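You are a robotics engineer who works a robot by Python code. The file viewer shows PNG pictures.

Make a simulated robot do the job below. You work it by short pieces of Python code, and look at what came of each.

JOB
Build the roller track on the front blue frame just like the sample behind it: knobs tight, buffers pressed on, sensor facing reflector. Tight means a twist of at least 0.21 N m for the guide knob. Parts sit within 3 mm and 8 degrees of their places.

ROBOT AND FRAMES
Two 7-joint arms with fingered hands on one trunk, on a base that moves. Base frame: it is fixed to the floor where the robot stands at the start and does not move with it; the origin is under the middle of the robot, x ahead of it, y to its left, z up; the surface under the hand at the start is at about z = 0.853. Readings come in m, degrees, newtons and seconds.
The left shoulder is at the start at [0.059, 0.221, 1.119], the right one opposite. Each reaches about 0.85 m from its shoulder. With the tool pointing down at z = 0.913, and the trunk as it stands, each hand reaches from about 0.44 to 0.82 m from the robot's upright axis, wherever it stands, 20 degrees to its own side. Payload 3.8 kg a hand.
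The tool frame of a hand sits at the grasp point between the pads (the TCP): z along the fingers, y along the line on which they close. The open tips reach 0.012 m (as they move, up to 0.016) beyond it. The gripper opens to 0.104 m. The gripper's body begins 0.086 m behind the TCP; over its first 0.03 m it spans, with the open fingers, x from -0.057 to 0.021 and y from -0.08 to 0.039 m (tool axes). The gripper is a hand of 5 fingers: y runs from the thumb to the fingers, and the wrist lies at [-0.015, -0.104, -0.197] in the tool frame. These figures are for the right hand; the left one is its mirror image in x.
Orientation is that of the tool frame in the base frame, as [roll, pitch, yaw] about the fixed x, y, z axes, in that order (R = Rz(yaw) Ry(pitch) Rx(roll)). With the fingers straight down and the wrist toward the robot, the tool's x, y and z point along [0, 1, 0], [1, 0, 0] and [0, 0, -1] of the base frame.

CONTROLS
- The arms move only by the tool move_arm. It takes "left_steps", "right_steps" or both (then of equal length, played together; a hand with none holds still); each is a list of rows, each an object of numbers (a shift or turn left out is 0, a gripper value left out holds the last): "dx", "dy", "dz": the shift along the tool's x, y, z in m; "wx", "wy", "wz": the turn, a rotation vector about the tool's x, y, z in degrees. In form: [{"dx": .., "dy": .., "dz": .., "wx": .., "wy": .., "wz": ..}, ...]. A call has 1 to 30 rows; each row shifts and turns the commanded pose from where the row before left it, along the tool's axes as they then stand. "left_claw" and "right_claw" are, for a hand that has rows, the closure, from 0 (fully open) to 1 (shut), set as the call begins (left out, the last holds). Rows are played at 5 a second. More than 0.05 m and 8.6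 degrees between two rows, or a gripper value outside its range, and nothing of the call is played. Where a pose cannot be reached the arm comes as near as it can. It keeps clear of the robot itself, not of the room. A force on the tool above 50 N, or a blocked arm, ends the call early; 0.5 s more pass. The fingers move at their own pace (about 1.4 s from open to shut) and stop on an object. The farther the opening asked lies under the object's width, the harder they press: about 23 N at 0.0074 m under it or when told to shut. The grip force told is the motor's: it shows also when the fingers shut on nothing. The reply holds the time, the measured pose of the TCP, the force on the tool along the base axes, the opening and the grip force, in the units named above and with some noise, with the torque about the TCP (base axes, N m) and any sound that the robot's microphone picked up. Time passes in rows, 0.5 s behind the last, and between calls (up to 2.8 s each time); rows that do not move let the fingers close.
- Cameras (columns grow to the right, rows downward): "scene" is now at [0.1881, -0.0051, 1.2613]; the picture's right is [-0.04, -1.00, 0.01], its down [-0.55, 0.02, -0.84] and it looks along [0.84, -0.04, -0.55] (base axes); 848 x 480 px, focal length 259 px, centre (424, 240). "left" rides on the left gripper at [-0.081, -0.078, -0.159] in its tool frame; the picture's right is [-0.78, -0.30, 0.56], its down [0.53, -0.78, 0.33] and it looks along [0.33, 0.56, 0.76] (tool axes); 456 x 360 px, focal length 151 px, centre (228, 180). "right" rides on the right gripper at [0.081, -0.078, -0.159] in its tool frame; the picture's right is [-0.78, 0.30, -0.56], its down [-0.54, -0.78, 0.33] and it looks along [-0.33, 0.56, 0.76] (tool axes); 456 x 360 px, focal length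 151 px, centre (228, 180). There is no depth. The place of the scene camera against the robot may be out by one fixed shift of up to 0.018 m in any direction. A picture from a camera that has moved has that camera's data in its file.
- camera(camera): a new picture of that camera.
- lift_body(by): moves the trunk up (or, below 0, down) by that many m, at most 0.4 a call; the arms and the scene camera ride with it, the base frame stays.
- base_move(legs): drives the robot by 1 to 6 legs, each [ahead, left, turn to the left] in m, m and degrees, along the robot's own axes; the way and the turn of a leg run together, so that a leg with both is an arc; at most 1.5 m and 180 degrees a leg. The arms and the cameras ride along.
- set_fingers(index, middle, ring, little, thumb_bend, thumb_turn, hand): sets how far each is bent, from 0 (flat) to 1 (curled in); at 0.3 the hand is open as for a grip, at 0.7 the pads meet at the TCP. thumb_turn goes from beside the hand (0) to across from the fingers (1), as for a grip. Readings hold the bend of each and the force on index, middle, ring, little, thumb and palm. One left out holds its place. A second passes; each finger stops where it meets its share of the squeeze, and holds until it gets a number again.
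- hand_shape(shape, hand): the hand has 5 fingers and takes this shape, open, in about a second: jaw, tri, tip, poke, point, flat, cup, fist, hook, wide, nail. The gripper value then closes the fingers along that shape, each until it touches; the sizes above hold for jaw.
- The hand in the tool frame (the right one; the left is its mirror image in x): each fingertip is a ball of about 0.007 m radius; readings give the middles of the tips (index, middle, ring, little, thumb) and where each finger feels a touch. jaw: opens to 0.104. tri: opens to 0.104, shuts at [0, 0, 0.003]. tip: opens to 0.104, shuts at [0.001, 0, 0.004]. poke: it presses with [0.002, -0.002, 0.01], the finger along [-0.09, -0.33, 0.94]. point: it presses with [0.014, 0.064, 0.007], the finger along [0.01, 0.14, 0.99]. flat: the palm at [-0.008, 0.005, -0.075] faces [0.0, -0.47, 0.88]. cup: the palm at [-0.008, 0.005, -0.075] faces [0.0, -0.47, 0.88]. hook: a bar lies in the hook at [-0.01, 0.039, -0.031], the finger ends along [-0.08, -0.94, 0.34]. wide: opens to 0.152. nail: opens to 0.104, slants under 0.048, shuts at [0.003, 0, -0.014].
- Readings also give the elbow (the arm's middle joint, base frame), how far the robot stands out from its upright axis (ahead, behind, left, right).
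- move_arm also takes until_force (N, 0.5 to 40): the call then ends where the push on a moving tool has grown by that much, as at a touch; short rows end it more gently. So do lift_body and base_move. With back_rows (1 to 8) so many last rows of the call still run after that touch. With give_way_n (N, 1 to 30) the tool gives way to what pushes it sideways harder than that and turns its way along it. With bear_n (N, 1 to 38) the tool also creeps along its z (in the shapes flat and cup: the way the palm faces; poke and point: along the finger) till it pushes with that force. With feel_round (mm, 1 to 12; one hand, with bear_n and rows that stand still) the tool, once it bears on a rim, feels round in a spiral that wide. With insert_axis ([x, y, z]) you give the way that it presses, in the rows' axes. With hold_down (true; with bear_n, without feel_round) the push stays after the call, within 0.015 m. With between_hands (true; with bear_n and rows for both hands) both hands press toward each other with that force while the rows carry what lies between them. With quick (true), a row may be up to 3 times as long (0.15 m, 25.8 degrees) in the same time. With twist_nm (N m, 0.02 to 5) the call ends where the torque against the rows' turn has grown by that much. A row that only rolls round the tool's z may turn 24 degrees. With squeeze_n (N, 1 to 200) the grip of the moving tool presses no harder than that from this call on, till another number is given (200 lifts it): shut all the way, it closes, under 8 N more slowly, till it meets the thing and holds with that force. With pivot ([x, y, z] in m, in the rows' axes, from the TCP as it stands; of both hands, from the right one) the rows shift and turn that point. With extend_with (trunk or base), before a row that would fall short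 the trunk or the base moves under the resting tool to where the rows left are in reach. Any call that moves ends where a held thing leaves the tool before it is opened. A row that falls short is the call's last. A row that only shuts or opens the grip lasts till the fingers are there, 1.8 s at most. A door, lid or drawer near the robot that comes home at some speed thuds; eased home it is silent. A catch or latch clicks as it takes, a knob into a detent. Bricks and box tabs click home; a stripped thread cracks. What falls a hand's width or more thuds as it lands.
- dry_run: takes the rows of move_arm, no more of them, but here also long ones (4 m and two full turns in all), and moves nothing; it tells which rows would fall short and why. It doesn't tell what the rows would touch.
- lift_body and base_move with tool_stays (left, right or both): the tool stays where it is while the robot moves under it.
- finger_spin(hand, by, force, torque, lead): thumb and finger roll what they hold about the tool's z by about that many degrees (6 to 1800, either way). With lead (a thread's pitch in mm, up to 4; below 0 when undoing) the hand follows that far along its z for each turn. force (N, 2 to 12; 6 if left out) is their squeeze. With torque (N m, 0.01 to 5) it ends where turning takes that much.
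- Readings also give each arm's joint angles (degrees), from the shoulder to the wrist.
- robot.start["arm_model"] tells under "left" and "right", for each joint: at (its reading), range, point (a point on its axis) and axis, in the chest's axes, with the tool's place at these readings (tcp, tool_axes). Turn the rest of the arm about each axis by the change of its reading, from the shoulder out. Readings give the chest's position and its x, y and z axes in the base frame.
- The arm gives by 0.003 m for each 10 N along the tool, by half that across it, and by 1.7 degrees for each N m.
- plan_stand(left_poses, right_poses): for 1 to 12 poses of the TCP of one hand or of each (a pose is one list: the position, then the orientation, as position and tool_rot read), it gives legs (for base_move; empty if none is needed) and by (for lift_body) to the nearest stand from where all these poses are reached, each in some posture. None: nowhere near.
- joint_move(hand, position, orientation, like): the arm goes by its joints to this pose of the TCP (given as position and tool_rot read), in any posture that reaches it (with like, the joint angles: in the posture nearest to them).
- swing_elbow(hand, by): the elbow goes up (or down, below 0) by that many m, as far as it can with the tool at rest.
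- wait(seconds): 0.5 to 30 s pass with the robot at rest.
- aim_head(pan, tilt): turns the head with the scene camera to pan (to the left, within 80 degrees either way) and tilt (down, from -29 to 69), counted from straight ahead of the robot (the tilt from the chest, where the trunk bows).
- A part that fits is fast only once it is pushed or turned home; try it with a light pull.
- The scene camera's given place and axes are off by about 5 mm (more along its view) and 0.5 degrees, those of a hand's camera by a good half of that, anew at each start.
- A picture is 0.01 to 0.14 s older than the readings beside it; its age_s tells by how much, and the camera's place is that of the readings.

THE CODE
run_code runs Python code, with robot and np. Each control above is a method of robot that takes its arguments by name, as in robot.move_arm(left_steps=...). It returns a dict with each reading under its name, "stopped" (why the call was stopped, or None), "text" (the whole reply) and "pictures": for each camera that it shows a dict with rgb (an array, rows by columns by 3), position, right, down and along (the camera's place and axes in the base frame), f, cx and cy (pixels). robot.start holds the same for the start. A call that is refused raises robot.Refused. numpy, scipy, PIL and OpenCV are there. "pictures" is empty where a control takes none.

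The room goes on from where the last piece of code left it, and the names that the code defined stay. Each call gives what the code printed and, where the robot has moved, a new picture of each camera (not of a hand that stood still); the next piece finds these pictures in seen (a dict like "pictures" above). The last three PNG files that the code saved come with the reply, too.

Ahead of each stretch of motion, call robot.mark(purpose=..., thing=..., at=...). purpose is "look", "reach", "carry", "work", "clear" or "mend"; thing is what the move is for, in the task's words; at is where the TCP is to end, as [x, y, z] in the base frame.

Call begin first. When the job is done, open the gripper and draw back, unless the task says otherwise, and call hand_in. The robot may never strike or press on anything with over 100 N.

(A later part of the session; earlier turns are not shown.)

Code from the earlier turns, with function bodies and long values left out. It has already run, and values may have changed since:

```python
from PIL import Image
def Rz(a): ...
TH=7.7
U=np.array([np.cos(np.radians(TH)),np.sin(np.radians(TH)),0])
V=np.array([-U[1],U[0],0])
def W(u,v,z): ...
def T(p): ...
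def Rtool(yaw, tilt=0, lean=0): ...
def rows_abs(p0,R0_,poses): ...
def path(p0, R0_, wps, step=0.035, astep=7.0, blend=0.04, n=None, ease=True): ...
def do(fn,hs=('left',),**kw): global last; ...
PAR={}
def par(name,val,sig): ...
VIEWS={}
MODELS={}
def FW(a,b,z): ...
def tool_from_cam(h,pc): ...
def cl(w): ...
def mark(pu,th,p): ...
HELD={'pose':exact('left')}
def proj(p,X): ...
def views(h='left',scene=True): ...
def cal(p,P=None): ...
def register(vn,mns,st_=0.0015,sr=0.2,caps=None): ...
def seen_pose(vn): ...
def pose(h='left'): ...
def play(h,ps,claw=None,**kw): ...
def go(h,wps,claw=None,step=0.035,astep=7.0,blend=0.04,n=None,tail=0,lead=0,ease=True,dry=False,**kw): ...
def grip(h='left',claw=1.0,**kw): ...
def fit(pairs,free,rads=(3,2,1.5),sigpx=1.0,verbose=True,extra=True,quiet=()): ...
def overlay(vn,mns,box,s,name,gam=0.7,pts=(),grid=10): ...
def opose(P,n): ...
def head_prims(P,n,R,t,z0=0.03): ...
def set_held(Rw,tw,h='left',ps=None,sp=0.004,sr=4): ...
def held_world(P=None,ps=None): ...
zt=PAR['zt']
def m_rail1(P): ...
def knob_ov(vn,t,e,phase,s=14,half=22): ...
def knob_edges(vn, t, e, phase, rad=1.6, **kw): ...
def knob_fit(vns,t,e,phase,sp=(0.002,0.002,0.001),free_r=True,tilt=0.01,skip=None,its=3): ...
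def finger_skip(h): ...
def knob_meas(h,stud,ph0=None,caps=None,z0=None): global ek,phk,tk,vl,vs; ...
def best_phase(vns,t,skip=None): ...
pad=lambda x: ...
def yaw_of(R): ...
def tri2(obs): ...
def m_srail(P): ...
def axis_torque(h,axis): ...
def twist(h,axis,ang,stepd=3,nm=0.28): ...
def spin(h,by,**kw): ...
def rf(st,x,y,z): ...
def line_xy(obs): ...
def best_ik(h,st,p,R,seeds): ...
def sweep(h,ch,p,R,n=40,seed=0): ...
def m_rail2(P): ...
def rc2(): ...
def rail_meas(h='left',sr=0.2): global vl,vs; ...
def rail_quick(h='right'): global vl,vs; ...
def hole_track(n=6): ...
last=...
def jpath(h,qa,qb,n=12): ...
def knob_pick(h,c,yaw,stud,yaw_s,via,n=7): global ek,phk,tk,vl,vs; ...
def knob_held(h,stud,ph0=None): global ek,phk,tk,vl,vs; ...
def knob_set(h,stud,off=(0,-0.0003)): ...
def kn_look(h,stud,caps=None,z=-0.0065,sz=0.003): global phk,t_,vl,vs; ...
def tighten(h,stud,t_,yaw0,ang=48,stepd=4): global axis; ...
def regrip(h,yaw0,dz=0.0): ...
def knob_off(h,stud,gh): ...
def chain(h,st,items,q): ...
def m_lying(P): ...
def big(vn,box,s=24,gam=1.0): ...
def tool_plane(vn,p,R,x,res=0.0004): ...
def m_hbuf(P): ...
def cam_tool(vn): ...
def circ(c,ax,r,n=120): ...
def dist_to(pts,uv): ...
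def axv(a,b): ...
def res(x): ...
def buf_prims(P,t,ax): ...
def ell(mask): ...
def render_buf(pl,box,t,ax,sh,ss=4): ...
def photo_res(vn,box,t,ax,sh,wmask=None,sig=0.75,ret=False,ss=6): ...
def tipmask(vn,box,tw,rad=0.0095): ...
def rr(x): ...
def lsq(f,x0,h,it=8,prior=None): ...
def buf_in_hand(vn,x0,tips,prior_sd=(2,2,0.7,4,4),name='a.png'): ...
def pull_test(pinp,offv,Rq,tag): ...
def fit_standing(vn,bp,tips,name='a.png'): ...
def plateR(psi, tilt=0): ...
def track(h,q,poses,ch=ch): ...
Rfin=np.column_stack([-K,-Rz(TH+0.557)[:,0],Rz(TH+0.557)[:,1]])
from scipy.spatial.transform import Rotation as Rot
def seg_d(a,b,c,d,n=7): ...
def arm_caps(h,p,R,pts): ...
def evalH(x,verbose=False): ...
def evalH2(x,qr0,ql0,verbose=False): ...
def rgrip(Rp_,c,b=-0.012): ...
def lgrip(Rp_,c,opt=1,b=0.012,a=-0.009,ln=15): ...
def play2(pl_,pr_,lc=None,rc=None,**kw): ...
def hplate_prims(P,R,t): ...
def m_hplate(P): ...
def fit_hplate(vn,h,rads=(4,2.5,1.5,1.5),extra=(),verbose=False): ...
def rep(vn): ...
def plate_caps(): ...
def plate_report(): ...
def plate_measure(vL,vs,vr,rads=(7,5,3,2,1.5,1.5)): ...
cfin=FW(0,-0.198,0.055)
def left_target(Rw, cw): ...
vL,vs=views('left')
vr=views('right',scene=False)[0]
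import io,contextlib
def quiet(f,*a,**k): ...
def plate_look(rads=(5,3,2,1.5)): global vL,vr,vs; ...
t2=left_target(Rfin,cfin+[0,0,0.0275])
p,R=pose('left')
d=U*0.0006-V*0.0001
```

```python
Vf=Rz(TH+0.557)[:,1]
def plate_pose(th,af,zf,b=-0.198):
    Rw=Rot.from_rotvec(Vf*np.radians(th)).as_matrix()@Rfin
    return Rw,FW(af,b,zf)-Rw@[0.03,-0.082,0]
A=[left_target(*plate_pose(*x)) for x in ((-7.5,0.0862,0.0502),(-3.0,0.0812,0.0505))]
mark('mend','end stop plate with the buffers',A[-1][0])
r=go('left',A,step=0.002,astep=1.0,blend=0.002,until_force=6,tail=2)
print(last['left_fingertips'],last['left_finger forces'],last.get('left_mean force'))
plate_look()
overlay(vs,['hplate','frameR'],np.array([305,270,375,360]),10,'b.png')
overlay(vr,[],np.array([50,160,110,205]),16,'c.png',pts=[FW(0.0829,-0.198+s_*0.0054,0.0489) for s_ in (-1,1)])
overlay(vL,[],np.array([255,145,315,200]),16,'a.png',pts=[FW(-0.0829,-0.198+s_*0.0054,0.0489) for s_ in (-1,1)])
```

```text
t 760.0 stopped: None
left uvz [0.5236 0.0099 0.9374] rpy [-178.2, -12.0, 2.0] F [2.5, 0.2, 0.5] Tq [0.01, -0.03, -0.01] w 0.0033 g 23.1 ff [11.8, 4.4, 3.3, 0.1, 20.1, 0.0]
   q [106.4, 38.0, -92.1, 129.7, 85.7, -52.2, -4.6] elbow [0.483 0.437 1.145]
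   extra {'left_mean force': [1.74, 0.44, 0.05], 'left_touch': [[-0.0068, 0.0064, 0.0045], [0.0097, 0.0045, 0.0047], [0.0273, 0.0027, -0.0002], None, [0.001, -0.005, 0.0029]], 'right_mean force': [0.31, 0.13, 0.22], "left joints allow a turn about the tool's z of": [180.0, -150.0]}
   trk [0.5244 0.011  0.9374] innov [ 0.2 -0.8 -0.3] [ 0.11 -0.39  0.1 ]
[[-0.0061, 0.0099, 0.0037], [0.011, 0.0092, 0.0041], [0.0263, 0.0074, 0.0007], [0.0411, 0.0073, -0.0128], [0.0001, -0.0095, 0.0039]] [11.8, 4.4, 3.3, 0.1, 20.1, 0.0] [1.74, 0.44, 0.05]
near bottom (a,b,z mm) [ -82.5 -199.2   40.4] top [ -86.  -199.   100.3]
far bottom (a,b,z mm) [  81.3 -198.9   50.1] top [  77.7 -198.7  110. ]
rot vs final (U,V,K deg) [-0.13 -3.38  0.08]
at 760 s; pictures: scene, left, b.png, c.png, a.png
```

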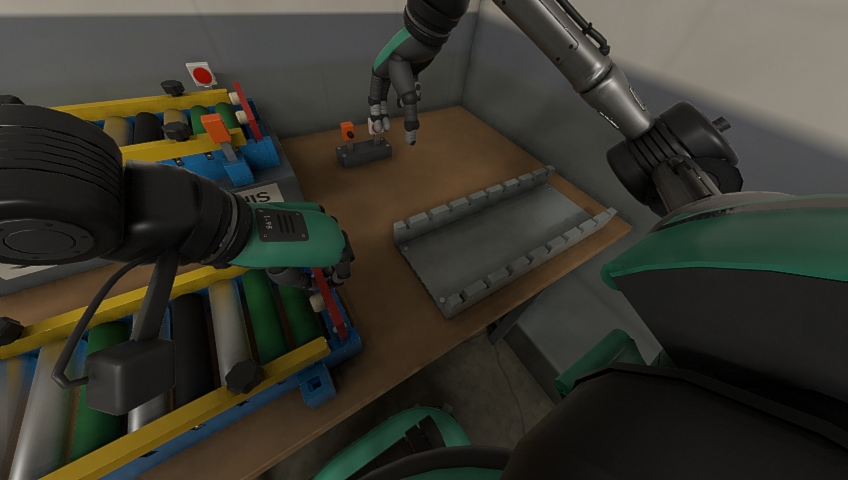

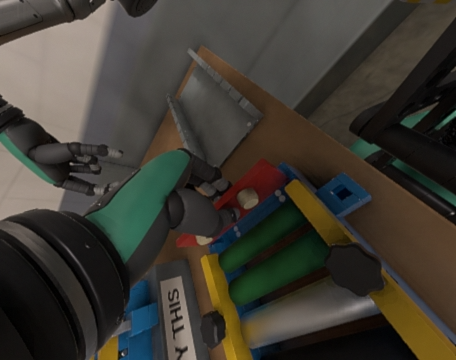

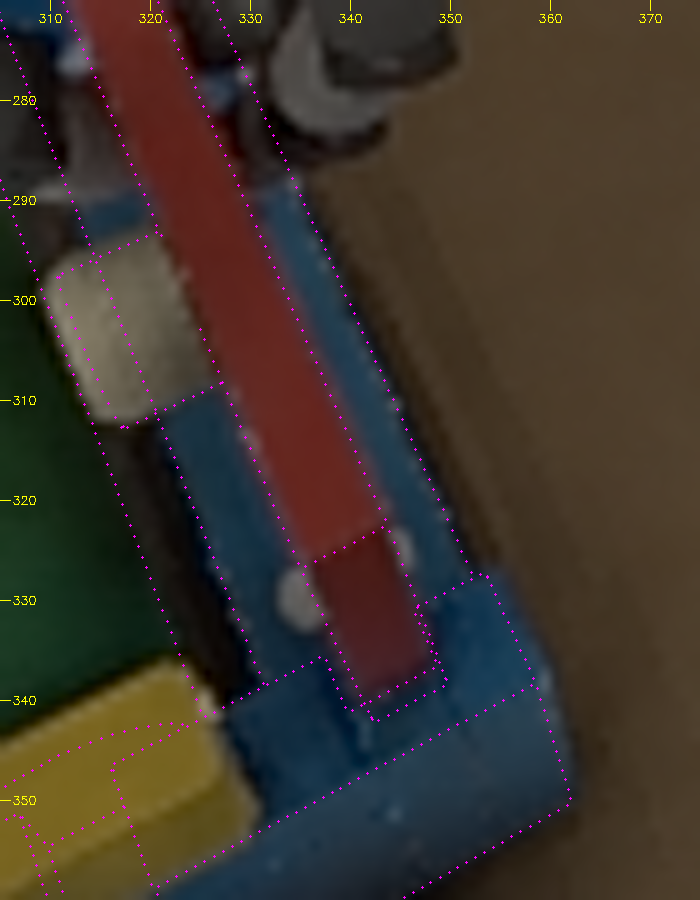

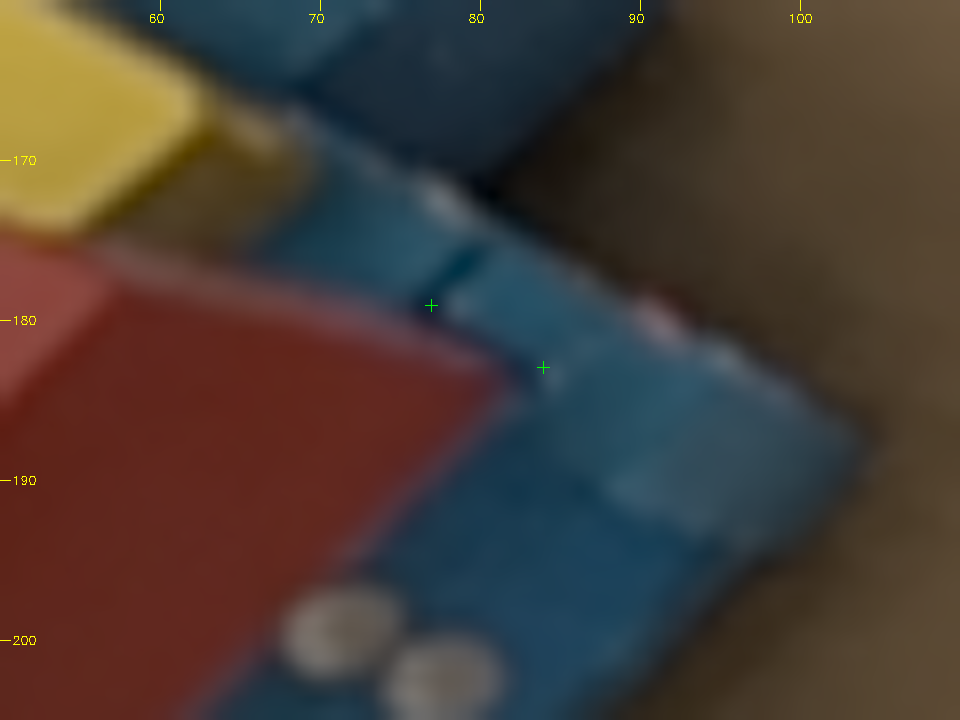

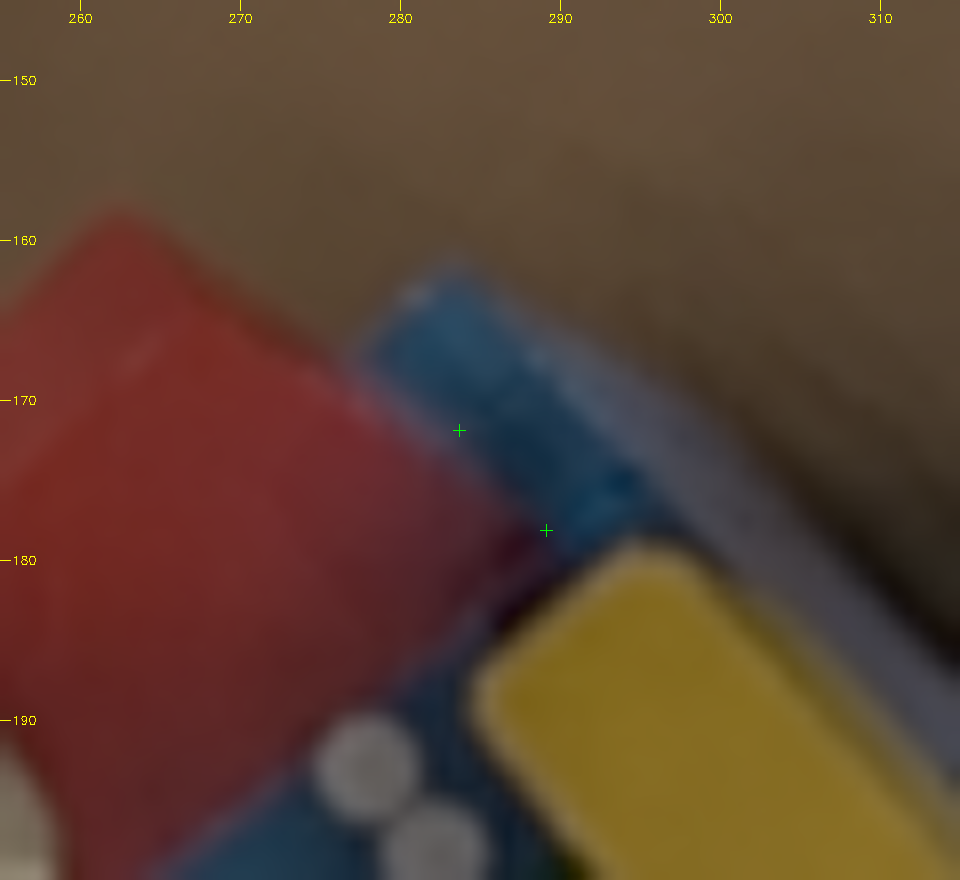

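```python
A=[left_target(*plate_pose(-0.3,0.0814,0.0385,b=-0.1987))]
mark('carry','end stop plate with the buffers',A[-1][0])
r=go('left',A,step=0.0015,astep=0.6,until_force=5,tail=2,ease=False)
print(last['left_fingertips'],last['left_finger forces'],last.get('left_mean force'))
plate_look()
overlay(vr,[],np.array([50,160,110,205]),16,'c.png',pts=[FW(0.0829,-0.198+s_*0.0054,0.0489) for s_ in (-1,1)])
```

```text
t 761.8 stopped: None
left uvz [0.5267 0.0094 0.9304] rpy [-178.4, -8.5, 1.8] F [2.7, 1.9, 0.2] Tq [-0.01, -0.04, -0.03] w 0.004 g 22.9 ff [11.9, 4.4, 3.0, 0.0, 20.0, 0.0]
   q [104.8, 37.6, -92.0, 127.1, 89.5, -52.4, -7.8] elbow [0.487 0.437 1.141]
   extra {'left_mean force': [2.68, 1.04, 0.17], 'left_touch': [[-0.0053, 0.0063, 0.0029], [0.01, 0.0039, 0.0031], [0.0275, 0.0017, -0.0002], None, [0.0011, -0.0043, 0.0025]], 'right_mean force': [-0.32, 0.4, 0.36], "left joints allow a turn about the tool's z of": [180.0, -150.0]}
   trk [0.5266 0.0111 0.9307] innov [ 0.5 -1.2 -0.5] [ 0.13  0.11 -0.08]
[[-0.0043, 0.0099, 0.0026], [0.011, 0.0092, 0.0041], [0.0263, 0.0074, 0.0007], [0.0411, 0.0073, -0.0128], [0.0, -0.0086, 0.0027]] [11.9, 4.4, 3.0, 0.0, 20.0, 0.0] [2.68, 1.04, 0.17]
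near bottom (a,b,z mm) [ -83.  -198.8   37.9] top [ -83.  -199.3   97.9]
far bottom (a,b,z mm) [  81.  -198.7   37.8] top [  81.  -199.1   97.8]
rot vs final (U,V,K deg) [0.45 0.05 0.06]
at 762 s; pictures: scene, left, c.png
```

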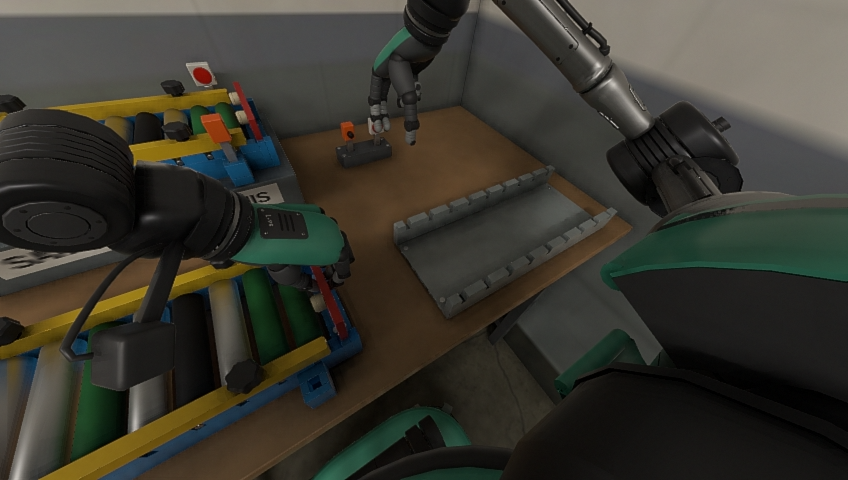

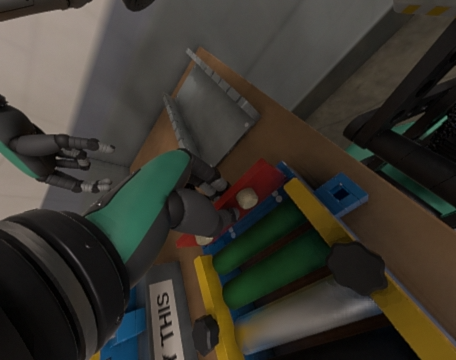

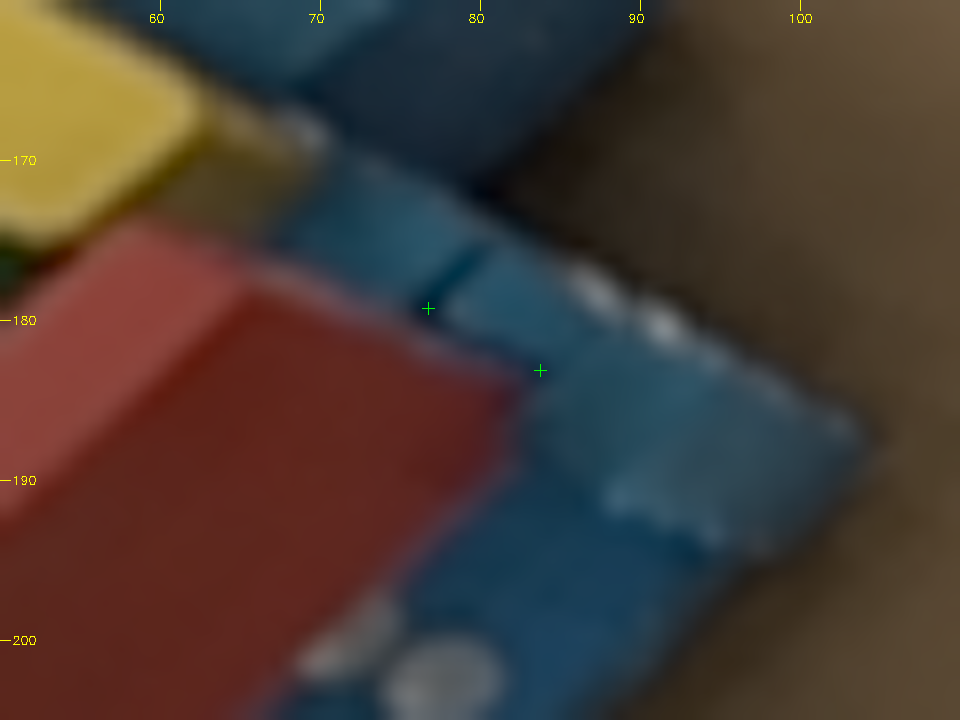

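```python
p,R=pose('left')
d=U*0.0011+V*0.0003
mark('carry','end stop plate with the buffers',p+d-[0,0,0.014])
r=go('left',[(p+d-[0,0,0.002],R),(p+d-[0,0,0.023],R)],step=0.0025,blend=0.001,until_force=8,ease=False,tail=2)
print(last['left_fingertips'],last['left_finger forces'],last.get('left_mean force'),[l for l in last['text'].split('\n') if 'heard' in l])
plate_look()
overlay(vs,['hplate','frameR'],np.array([305,270,375,360]),10,'b.png')
overlay(vr,['hplate'],np.array([30,155,110,215]),12,'c.png')
```

```text
t 764.4 stopped: stopped in row 11 (left hand): the force on the tool changed by as much as was asked; the commanded pose now lies on the row's line, as far along as the tool got
left uvz [0.5275 0.01   0.914 ] rpy [-178.4, -8.6, 1.7] F [-1.5, 0.1, 1.3] Tq [0.0, -0.05, -0.02] w 0.0049 g 23.0 ff [12.6, 4.7, 2.4, 0.1, 20.7, 0.1]
   q [103.0, 37.6, -93.3, 127.0, 87.0, -51.3, -7.8] elbow [0.487 0.437 1.133]
   extra {'left_touch': [[-0.0057, 0.0063, 0.0025], [0.0106, 0.0044, 0.003], [0.0267, 0.002, -0.0003], None, [0.0004, -0.0051, 0.0037]], "left joints allow a turn about the tool's z of": [180.0, -150.0], 'stopped in row 11 (left hand)': "the force on the tool changed by as much as was asked; the commanded pose now lies on the row's line, as far along as the tool got"}
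   trk [0.5275 0.0108 0.9138] innov [-0.4 -1.5 -0.2] [ 0.1   0.   -0.17]
[[-0.0043, 0.0099, 0.0026], [0.0103, 0.0084, 0.0029], [0.028, 0.0066, 0.0004], [0.0411, 0.0073, -0.0128], [-0.0003, -0.0101, 0.0024]] [12.6, 4.7, 2.4, 0.1, 20.7, 0.1] None []
near bottom (a,b,z mm) [ -82.7 -198.9   22.7] top [ -82.4 -198.6   82.7]
far bottom (a,b,z mm) [  81.3 -198.7   22. ] top [  81.5 -198.4   82. ]
rot vs final (U,V,K deg) [-0.26  0.25  0.09]
at 764 s; pictures: scene, left, b.png, c.png
```

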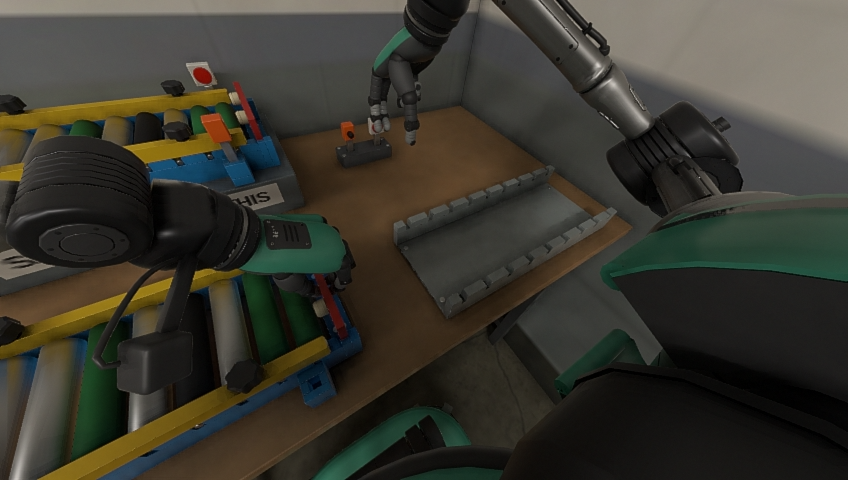

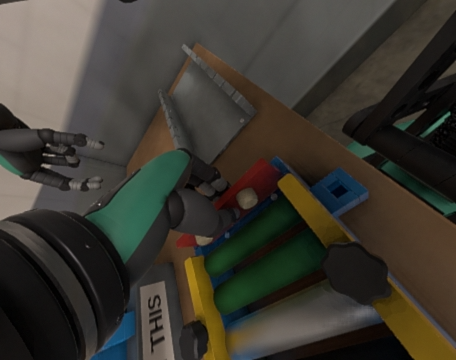

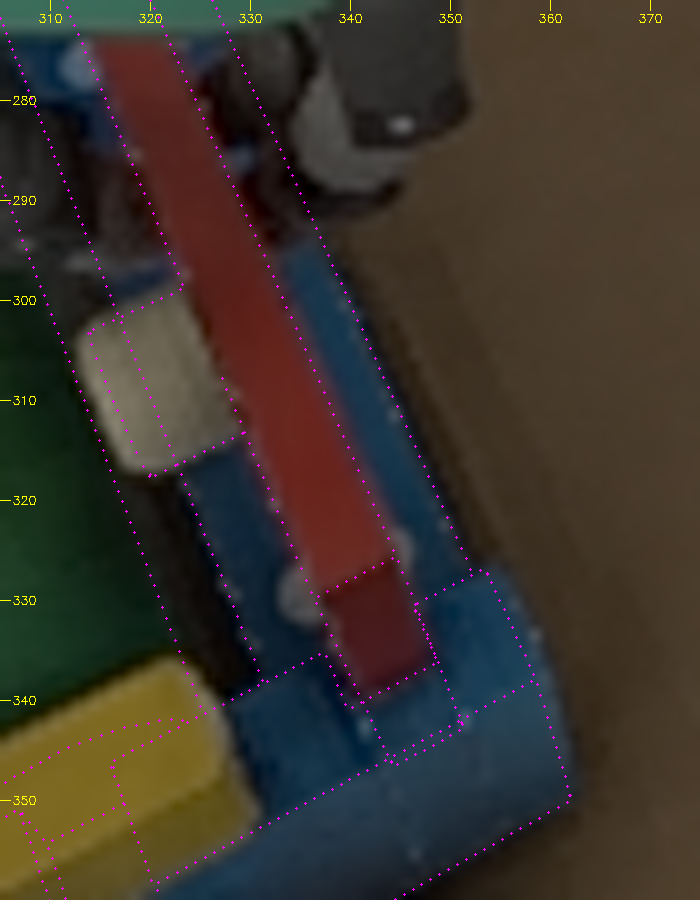

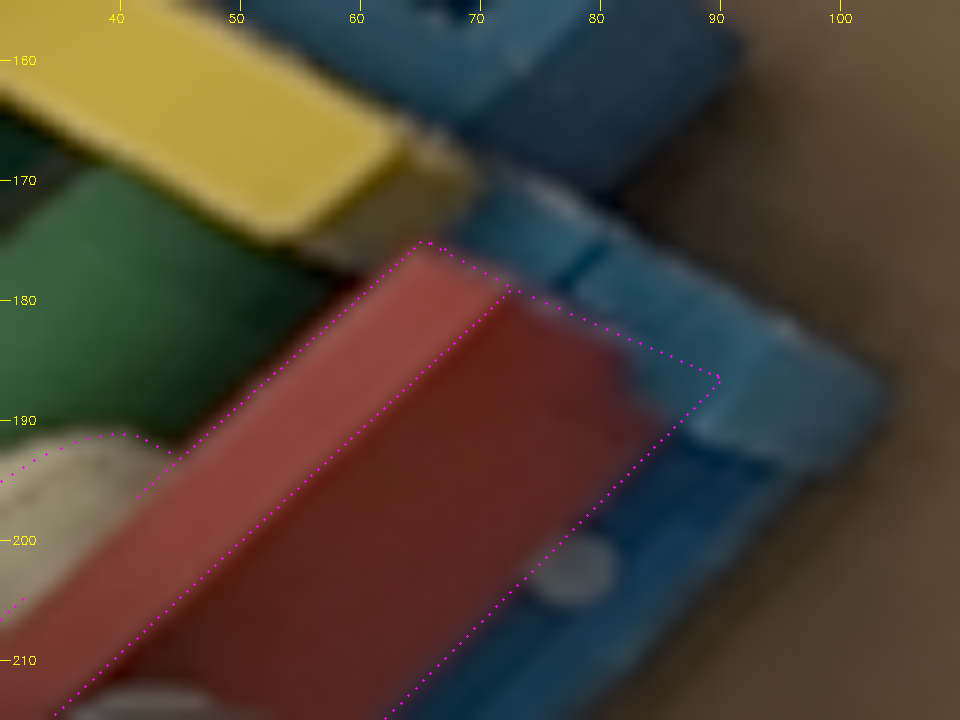

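```python
print([(k,round(PAR[k],4)) for k in PAR if k.split('_')[0] in ('h','s','r','se','re','o')])
p,R=pose('left');pr_,Rr_=pose('right')
restL=(W(0.50,0.45,zt+0.21),Rtool(-45))
refl=W(0.8845,-0.2308,zt+0.085);Rrf=Rtool(0,tilt=2.5)
PL=path(p,R,[(p+[0,0,0.07],R),(W(0.53,0.16,zt+0.19),Rtool(-78)),restL],step=0.04,astep=7,blend=0.05)
PR=path(pr_,Rr_,[(refl+[0,0,0.075]-U*0.04,Rrf),(refl+[0,0,0.045],Rrf)],step=0.02,blend=0.03)
print(len(PL),len(PR))
print(robot.dry_run(left_steps=rows_abs(p,R,PL))['text']);print(robot.dry_run(right_steps=rows_abs(pr_,Rr_,PR+path(*PR[-1],[(refl,Rrf)])))['text'])
```

```text
[('h_x', np.float64(-0.0004)), ('h_y', np.float64(0.0009)), ('h_z', np.float64(0.0028)), ('h_yaw', np.float64(-2.2034)), ('h_pit', np.float64(-1.9216)), ('h_l', np.float64(0.0732)), ('h_r', np.float64(0.0162)), ('h_al', np.float64(0.0885)), ('h_ar', np.float64(0.0037)), ('o_u', np.float64(0.8839)), ('o_v', np.float64(-0.1949)), ('o_yaw', np.float64(0.6191)), ('o_l', np.float64(0.0629)), ('o_w', np.float64(0.0252)), ('o_h', np.float64(0.0303)), ('s_u', np.float64(0.8835)), ('s_v', np.float64(-0.161)), ('s_yaw', np.float64(-0.9406)), ('s_a', np.float64(0.01)), ('s_b', np.float64(0.0118)), ('s_z0', np.float64(0.0592)), ('s_z1', np.float64(0.0918)), ('s_p', np.float64(0.0061)), ('r_u', np.float64(0.8845)), ('r_v', np.float64(-0.2308)), ('r_yaw', np.float64(-0.3269)), ('r_a', np.float64(0.0071)), ('r_b', np.float64(0.0169)), ('r_z0', np.float64(0.0597)), ('r_z1', np.float64(0.094))]
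16 14
every row is in reach
left fingertips at the last pose, as now bent (base frame): [[0.441, 0.502, 1.059], [0.449, 0.515, 1.059], [0.458, 0.53, 1.062], [0.467, 0.541, 1.075], [0.428, 0.518, 1.059]]
every row is in reach
right fingertips at the last pose, as now bent (base frame): [[0.947, -0.096, 0.935], [0.95, -0.114, 0.935], [0.901, -0.137, 0.993], [0.901, -0.148, 0.999], [0.864, -0.116, 0.933]]
at 764 s; pictures: scene
```

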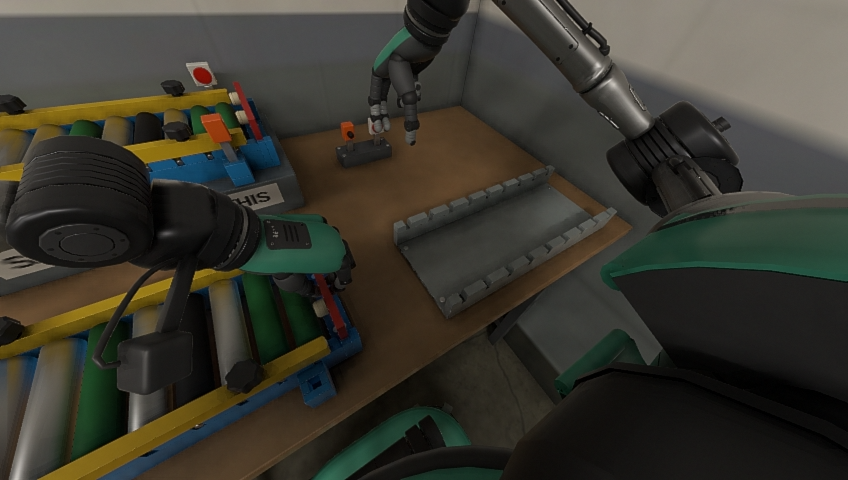

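```python
mark('clear','end stop plate with the buffers',restL[0])
grip('left',cl(0.024))
p,R=pose('left')
PL=path(p,R,[(p+[0,0,0.07],R),(W(0.53,0.16,zt+0.19),Rtool(-78)),restL],step=0.035,astep=7,blend=0.035)
mark('reach','reflector',refl)
play2(PL,PR,rc=cl(0.036))
vr,vs=views('right')
register(vr,['frameR','rackN'],st_=0.002,sr=0.3) if False else None
for k in 'xyz': par('v%s_t%s'%(vr,k),0.0,0.002);par('v%s_r%s'%(vr,k),0.0,0.3)
register(vr,['holder'],st_=0.002,sr=0.15)
sp_,sR=seen_pose(vr);print(T(sp_),T(pose('right')[0]))
overlay(vr,['holder'],np.array([140,150,270,270]),8,'a.png')
overlay(vs,[],np.array([180,50,400,400]),3,'b.png',grid=50)
```

```text
t 766.4 stopped: None
left uvz [0.528  0.0103 0.9128] rpy [-178.4, -8.5, 1.8] F [0.4, -0.1, -0.8] Tq [-0.01, 0.02, 0.01] w 0.0243 g 0.0 ff [0.0, 0.0, 0.0, 0.0, 0.0, 0.1]
   q [102.9, 37.5, -93.3, 126.9, 86.9, -51.2, -7.8] elbow [0.489 0.437 1.129]
   extra {'left_mean force': [-0.03, 0.3, 0.57], 'right_mean force': [0.22, 0.04, -0.05], "left joints allow a turn about the tool's z of": [180.0, -150.0]}
   trk [0.5278 0.0107 0.9133] innov [ 0.8 -0.5 -1.1] [ 0.1   0.1  -0.05]
   tips [[-0.0067, 0.0189, 0.004], [0.0127, 0.0193, 0.0034], [0.0287, 0.0189, 0.0002], [0.0443, 0.0211, -0.0121], [0.0003, -0.0208, 0.0035]]
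t 770.2 stopped: None
left uvz [0.4973 0.4496 1.063 ] rpy [179.8, 0.2, 52.6] F [-0.2, 0.2, 0.4] Tq [-0.01, 0.0, 0.01] w 0.0243 g 0.0 ff [0.0, 0.0, 0.0, 0.1, 0.0, 0.1]
   q [114.5, 114.5, -73.8, 123.2, 121.9, -85.9, -29.8] elbow [0.147 0.559 1.105]
right uvz [ 0.883  -0.2302  0.9834] rpy [177.8, -0.1, 97.3] F [-0.4, -0.1, -0.2] Tq [-0.02, 0.02, -0.01] w 0.0357 g 0.1 ff [0.0, 0.1, 0.1, 0.0, 0.1, 0.0]
   q [86.0, 41.8, -55.4, 70.0, 56.4, -72.7, 21.8] elbow [ 0.472 -0.336  1.076]
   extra {"left joints allow a turn about the tool's z of": [70.0, -70.0], "right joints allow a turn about the tool's z of": [80.0, -50.0]}
   trk [0.4986 0.4499 1.0627] innov [-2.5 -0.3 -1. ] [-0.28  0.   -0.1 ]
   trk [ 0.884 -0.231  0.983] innov [-1.4 -0.1 -0.5] [ 0.1  0.3 -0.4]
R158/holder n279 0.37;
vR158_tx -0.0005(0.0007), vR158_rx -0.0308(0.1352), vR158_ty 0.0015(0.0006), vR158_ry 0.0242(0.1318), vR158_tz -0.0002(0.0010), vR158_rz 0.0497(0.1324)
[ 0.8829 -0.23    0.9821] [ 0.884 -0.231  0.983]
at 770 s; pictures: scene, right, left, a.png, b.png
```

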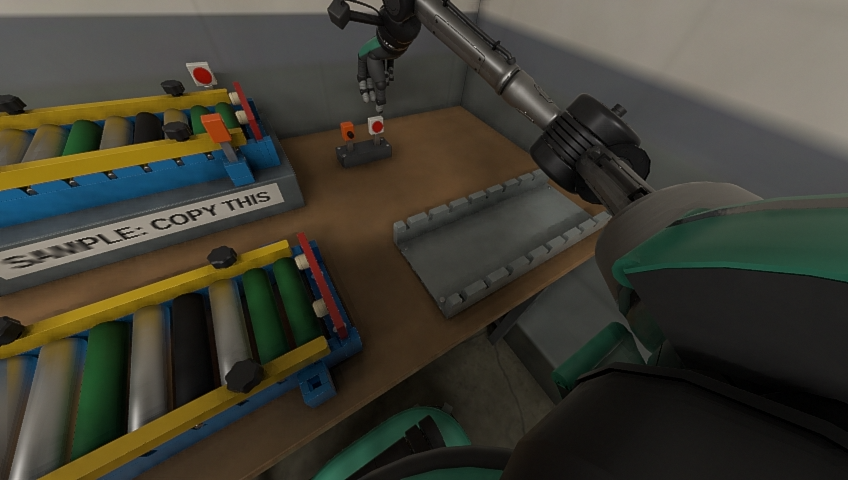

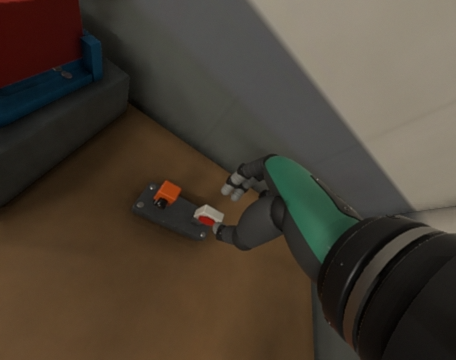

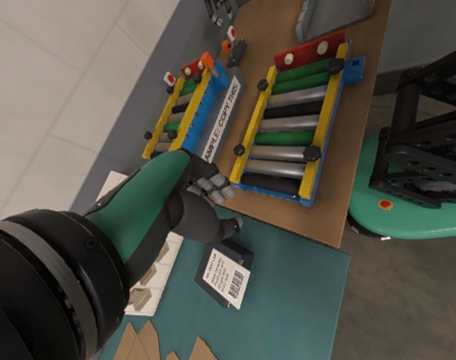

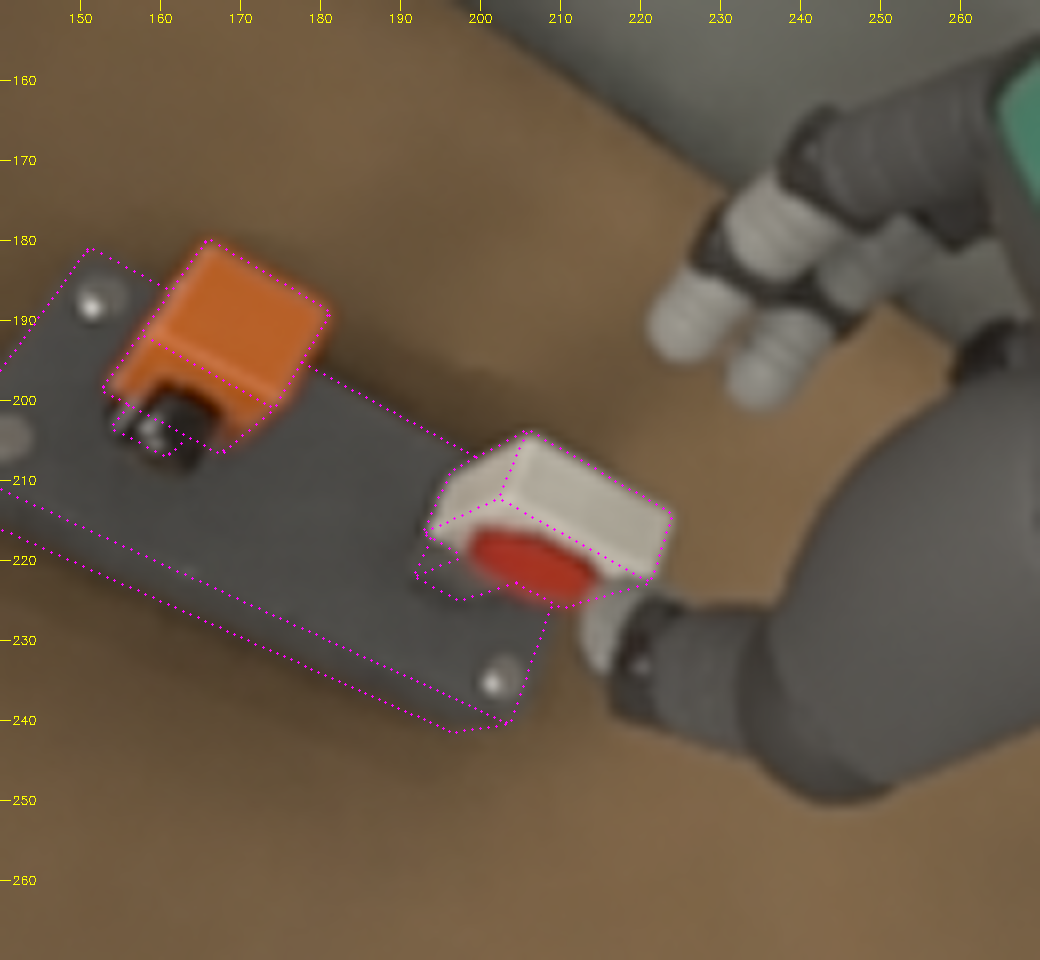

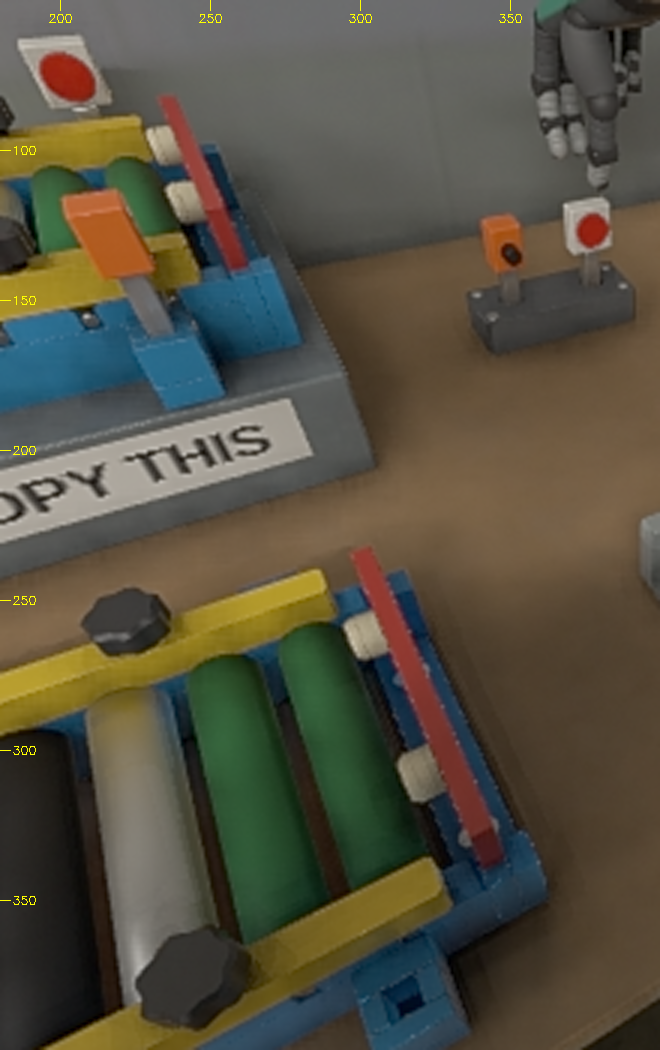

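```python
for k in ('r_u','r_v','s_u','s_v'): par(k,PAR[k],0.002)
for k in ('r_yaw','s_yaw'): par(k,PAR[k],2)
fit([(vr,'holder'),(vs,'holder')],['r_u','r_v','r_yaw','s_u','s_v','s_yaw'],rads=(2,1.5))
off=sp_-pose('right')[0]
Rrf=Rtool(0.3,tilt=2.5)
g=W(PAR['r_u']-0.001,PAR['r_v'],zt+0.0845)-off*[1,1,0.5]
mark('reach','reflector',g)
go('right',[(g+[0,0,0.02],Rrf),(g,Rrf)],step=0.012,until_force=4,claw=cl(0.034))
vr,vs=views('right');register(vr,['holder'],st_=0.002,sr=0.15);sp_,sR=seen_pose(vr)
tw=[sp_+sR@t for t in np.array(last['right_fingertips'])[[0,1,4]]];print([((T(t)-[PAR['r_u'],PAR['r_v'],zt])*1000).round(1) for t in tw])
a0=overlay(vr,['holder'],np.array([190,170,260,250]),9,None,pts=tw)
vpre=vr
grip('right',1.0,squeeze_n=14)
play('right',[pose('right')]*2)
print(last['right_fingertips'],last['right_grip_width'],last['right_finger forces'],last.get('right_touch'),last['right_mean force'])
vr,vs=views('right');register(vr,['holder'],st_=0.002,sr=0.15)
a1=overlay(vr,['holder'],np.array([190,170,260,250]),9,None)
Image.fromarray(np.hstack([a0,a1])).save('a.png')
```

```text
R158/holder n278 0.34; S158/holder n253 0.45;
s_u 0.8838(0.0003), s_v -0.1614(0.0003), s_yaw -1.0480(1.2695), r_u 0.8843(0.0004), r_v -0.2315(0.0004), r_yaw -0.6009(1.4079)
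t 772.4 stopped: None
right uvz [ 0.884  -0.2324  0.9365] rpy [177.8, -0.1, 97.9] F [0.0, -0.2, 0.5] Tq [0.01, -0.01, -0.02] w 0.0344 g 0.2 ff [0.0, 0.1, 0.0, 0.0, 0.0, 0.1]
   q [81.1, 42.5, -55.7, 70.9, 55.1, -68.1, 22.2] elbow [ 0.467 -0.336  1.058]
   extra {"right joints allow a turn about the tool's z of": [90.0, -60.0]}
   trk [ 0.8843 -0.2326  0.9378] innov [-0.2 -0.  -1.7] [ 0.1  0.3 -0.1]
R159/holder n280 0.35;
vR159_tx -0.0013(0.0006), vR159_rx 0.0074(0.1336), vR159_ty 0.0021(0.0005), vR159_ry 0.0273(0.1309), vR159_tz 0.0005(0.0007), vR159_rz 0.0298(0.1315)
[array([24.1, 10. , 80.7]), array([23.3, -8.8, 80.9]), array([-26.2,   1. ,  79.7])]
t 773.7 stopped: None
right uvz [ 0.8841 -0.2325  0.9362] rpy [177.9, -0.1, 97.9] F [-0.1, -0.5, 0.9] Tq [-0.02, -0.02, 0.01] w 0.0132 g 13.8 ff [4.2, 2.9, 0.0, 0.0, 7.0, 0.1]
   q [81.1, 42.5, -55.7, 70.8, 55.1, -68.1, 22.2] elbow [ 0.467 -0.336  1.058]
   extra {'left_mean force': [-0.29, -0.07, -0.04], 'right_mean force': [0.15, 0.08, 0.16], 'right_touch': [[0.0082, 0.0051, 0.0039], [-0.0083, 0.0058, 0.0027], None, None, [0.0001, -0.0104, 0.0029]], "right joints allow a turn about the tool's z of": [90.0, -60.0]}
   trk [ 0.8843 -0.2326  0.9374] innov [-0.   0.  -1.5] [ 0.07  0.33 -0.08]
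   tips [[0.0093, 0.0095, 0.0032], [-0.0072, 0.0126, 0.0031], [-0.0248, -0.0069, -0.0565], [-0.0358, -0.0087, -0.0636], [-0.0005, -0.0164, 0.0033]]
t 774.5 stopped: None
right uvz [ 0.8841 -0.2325  0.9363] rpy [177.8, -0.1, 97.9] F [-0.2, -0.2, 0.1] Tq [0.04, -0.03, 0.01] w 0.012 g 14.0 ff [7.2, 5.5, 0.1, 0.1, 12.7, 0.0]
   q [81.1, 42.5, -55.7, 70.8, 55.1, -68.1, 22.3] elbow [ 0.467 -0.336  1.058]
   extra {'left_mean force': [-0.34, -0.03, 0.02], 'right_mean force': [0.04, 0.28, -0.09], 'right_touch': [[0.0083, 0.0059, 0.0047], [-0.0091, 0.0054, 0.0028], None, None, [-0.0006, -0.0111, 0.0035]], "right joints allow a turn about the tool's z of": [90.0, -60.0]}
   trk [ 0.8843 -0.2326  0.9372] innov [ 0.   0.1 -0.9] [ 0.05  0.17 -0.06]
[[0.0085, 0.0103, 0.0039], [-0.009, 0.0115, 0.0035], [-0.0242, -0.0075, -0.0634], [-0.0359, -0.0069, -0.0692], [0.0004, -0.0162, 0.0031]] 0.012 [7.2, 5.5, 0.1, 0.1, 12.7, 0.0] [[0.0083, 0.0059, 0.0047], [-0.0091, 0.0054, 0.0028], None, None, [-0.0006, -0.0111, 0.0035]] [0.04, 0.28, -0.09]
R160/holder n278 0.34;
vR160_tx -0.0010(0.0006), vR160_rx 0.0115(0.1346), vR160_ty 0.0020(0.0005), vR160_ry 0.0341(0.1319), vR160_tz 0.0001(0.0008), vR160_rz 0.0128(0.1343)
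at 775 s; pictures: scene, right, a.png
```

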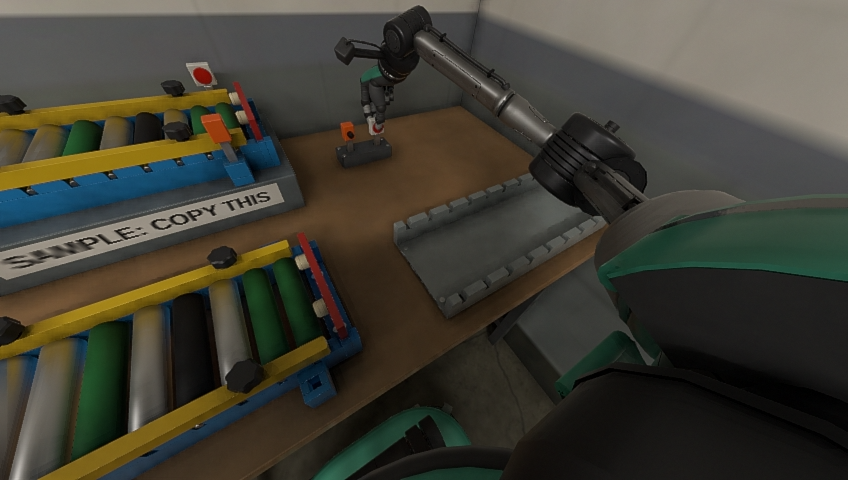

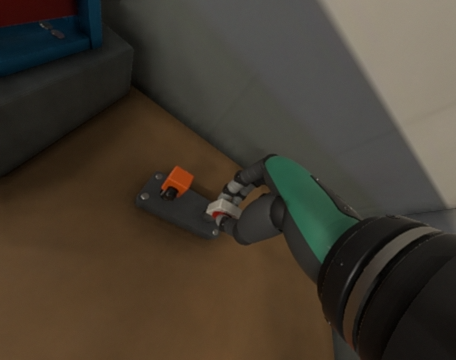

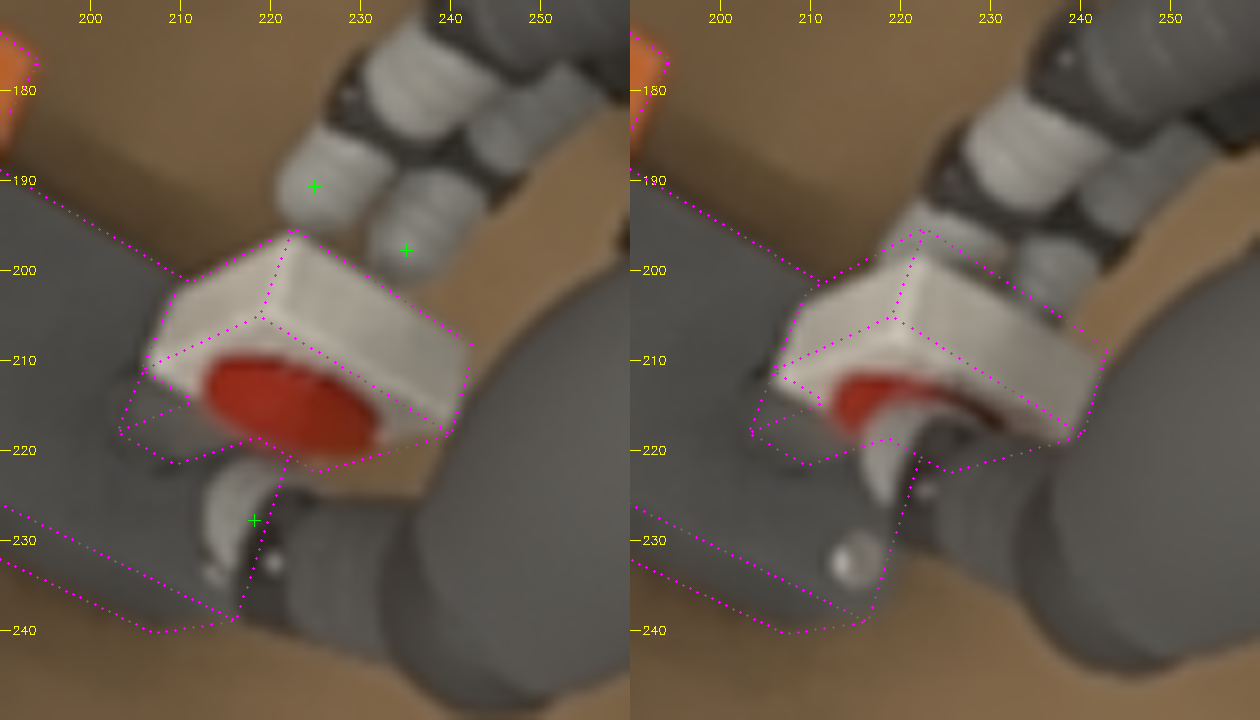

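```python
sp0,sR0=seen_pose(vr)
HN=['r']
par('r_pb',0.006,0.006)
def m_hhead(P):
    R,t=held_world(P);return head_prims(P,HN[0],R,t,z0=P[HN[0]+'_pb'])
MODELS['hhead']=(m_hhead,None)
Ro,to=opose(PAR,'r');set_held(Ro,to,'right',ps=(sp0,sR0),sp=0.003,sr=4)
p,R=pose('right')
mark('carry','reflector',p+[0,0,0.05])
go('right',[(p+[0,0,0.05],R)],step=0.005,until_force=9,tail=2)
print(last['right_fingertips'],last['right_grip_width'],last['right_finger forces'],last.get('right_mean force'))
vr,vs=views('right')
HELD['pose']=tool_from_cam('right',VIEWS[vr])
overlay(vr,['hhead'],np.array([185,180,255,240]),13,'a.png')
c=proj(cal(VIEWS[vs]),held_world()[1]+[0,0,0.05])[0];bs=np.array([c[0]-35,c[1]-35,c[0]+35,c[1]+45]).astype(int)
overlay(vs,['hhead'],bs,12,'b.png')
```

```text
t 777.7 stopped: None
right uvz [ 0.8845 -0.2319  0.9869] rpy [177.9, -0.2, 97.8] F [0.6, -0.5, -0.8] Tq [0.03, -0.01, -0.01] w 0.0119 g 13.8 ff [7.1, 5.4, 0.0, 0.0, 12.7, 0.1]
   q [86.0, 41.2, -54.0, 69.2, 56.2, -73.4, 20.4] elbow [ 0.471 -0.335  1.078]
   extra {'left_mean force': [0.22, -0.25, 0.16], 'right_mean force': [-0.08, 0.24, -0.61], 'right_touch': [[0.0077, 0.006, 0.0041], [-0.0093, 0.0047, 0.0034], None, None, [0.0002, -0.0113, 0.0026]], "right joints allow a turn about the tool's z of": [80.0, -50.0]}
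   trk [ 0.8842 -0.2324  0.9871] innov [-0.4  0.7 -0.4] [ 0.13  0.23 -0.14]
[[0.0085, 0.0103, 0.0039], [-0.009, 0.0115, 0.0035], [-0.0247, -0.004, -0.0658], [-0.0364, -0.0063, -0.0707], [0.0004, -0.0162, 0.0031]] 0.0119 [7.1, 5.4, 0.0, 0.0, 12.7, 0.1] [-0.08, 0.24, -0.61]
at 778 s; pictures: scene, right, a.png, b.png
```

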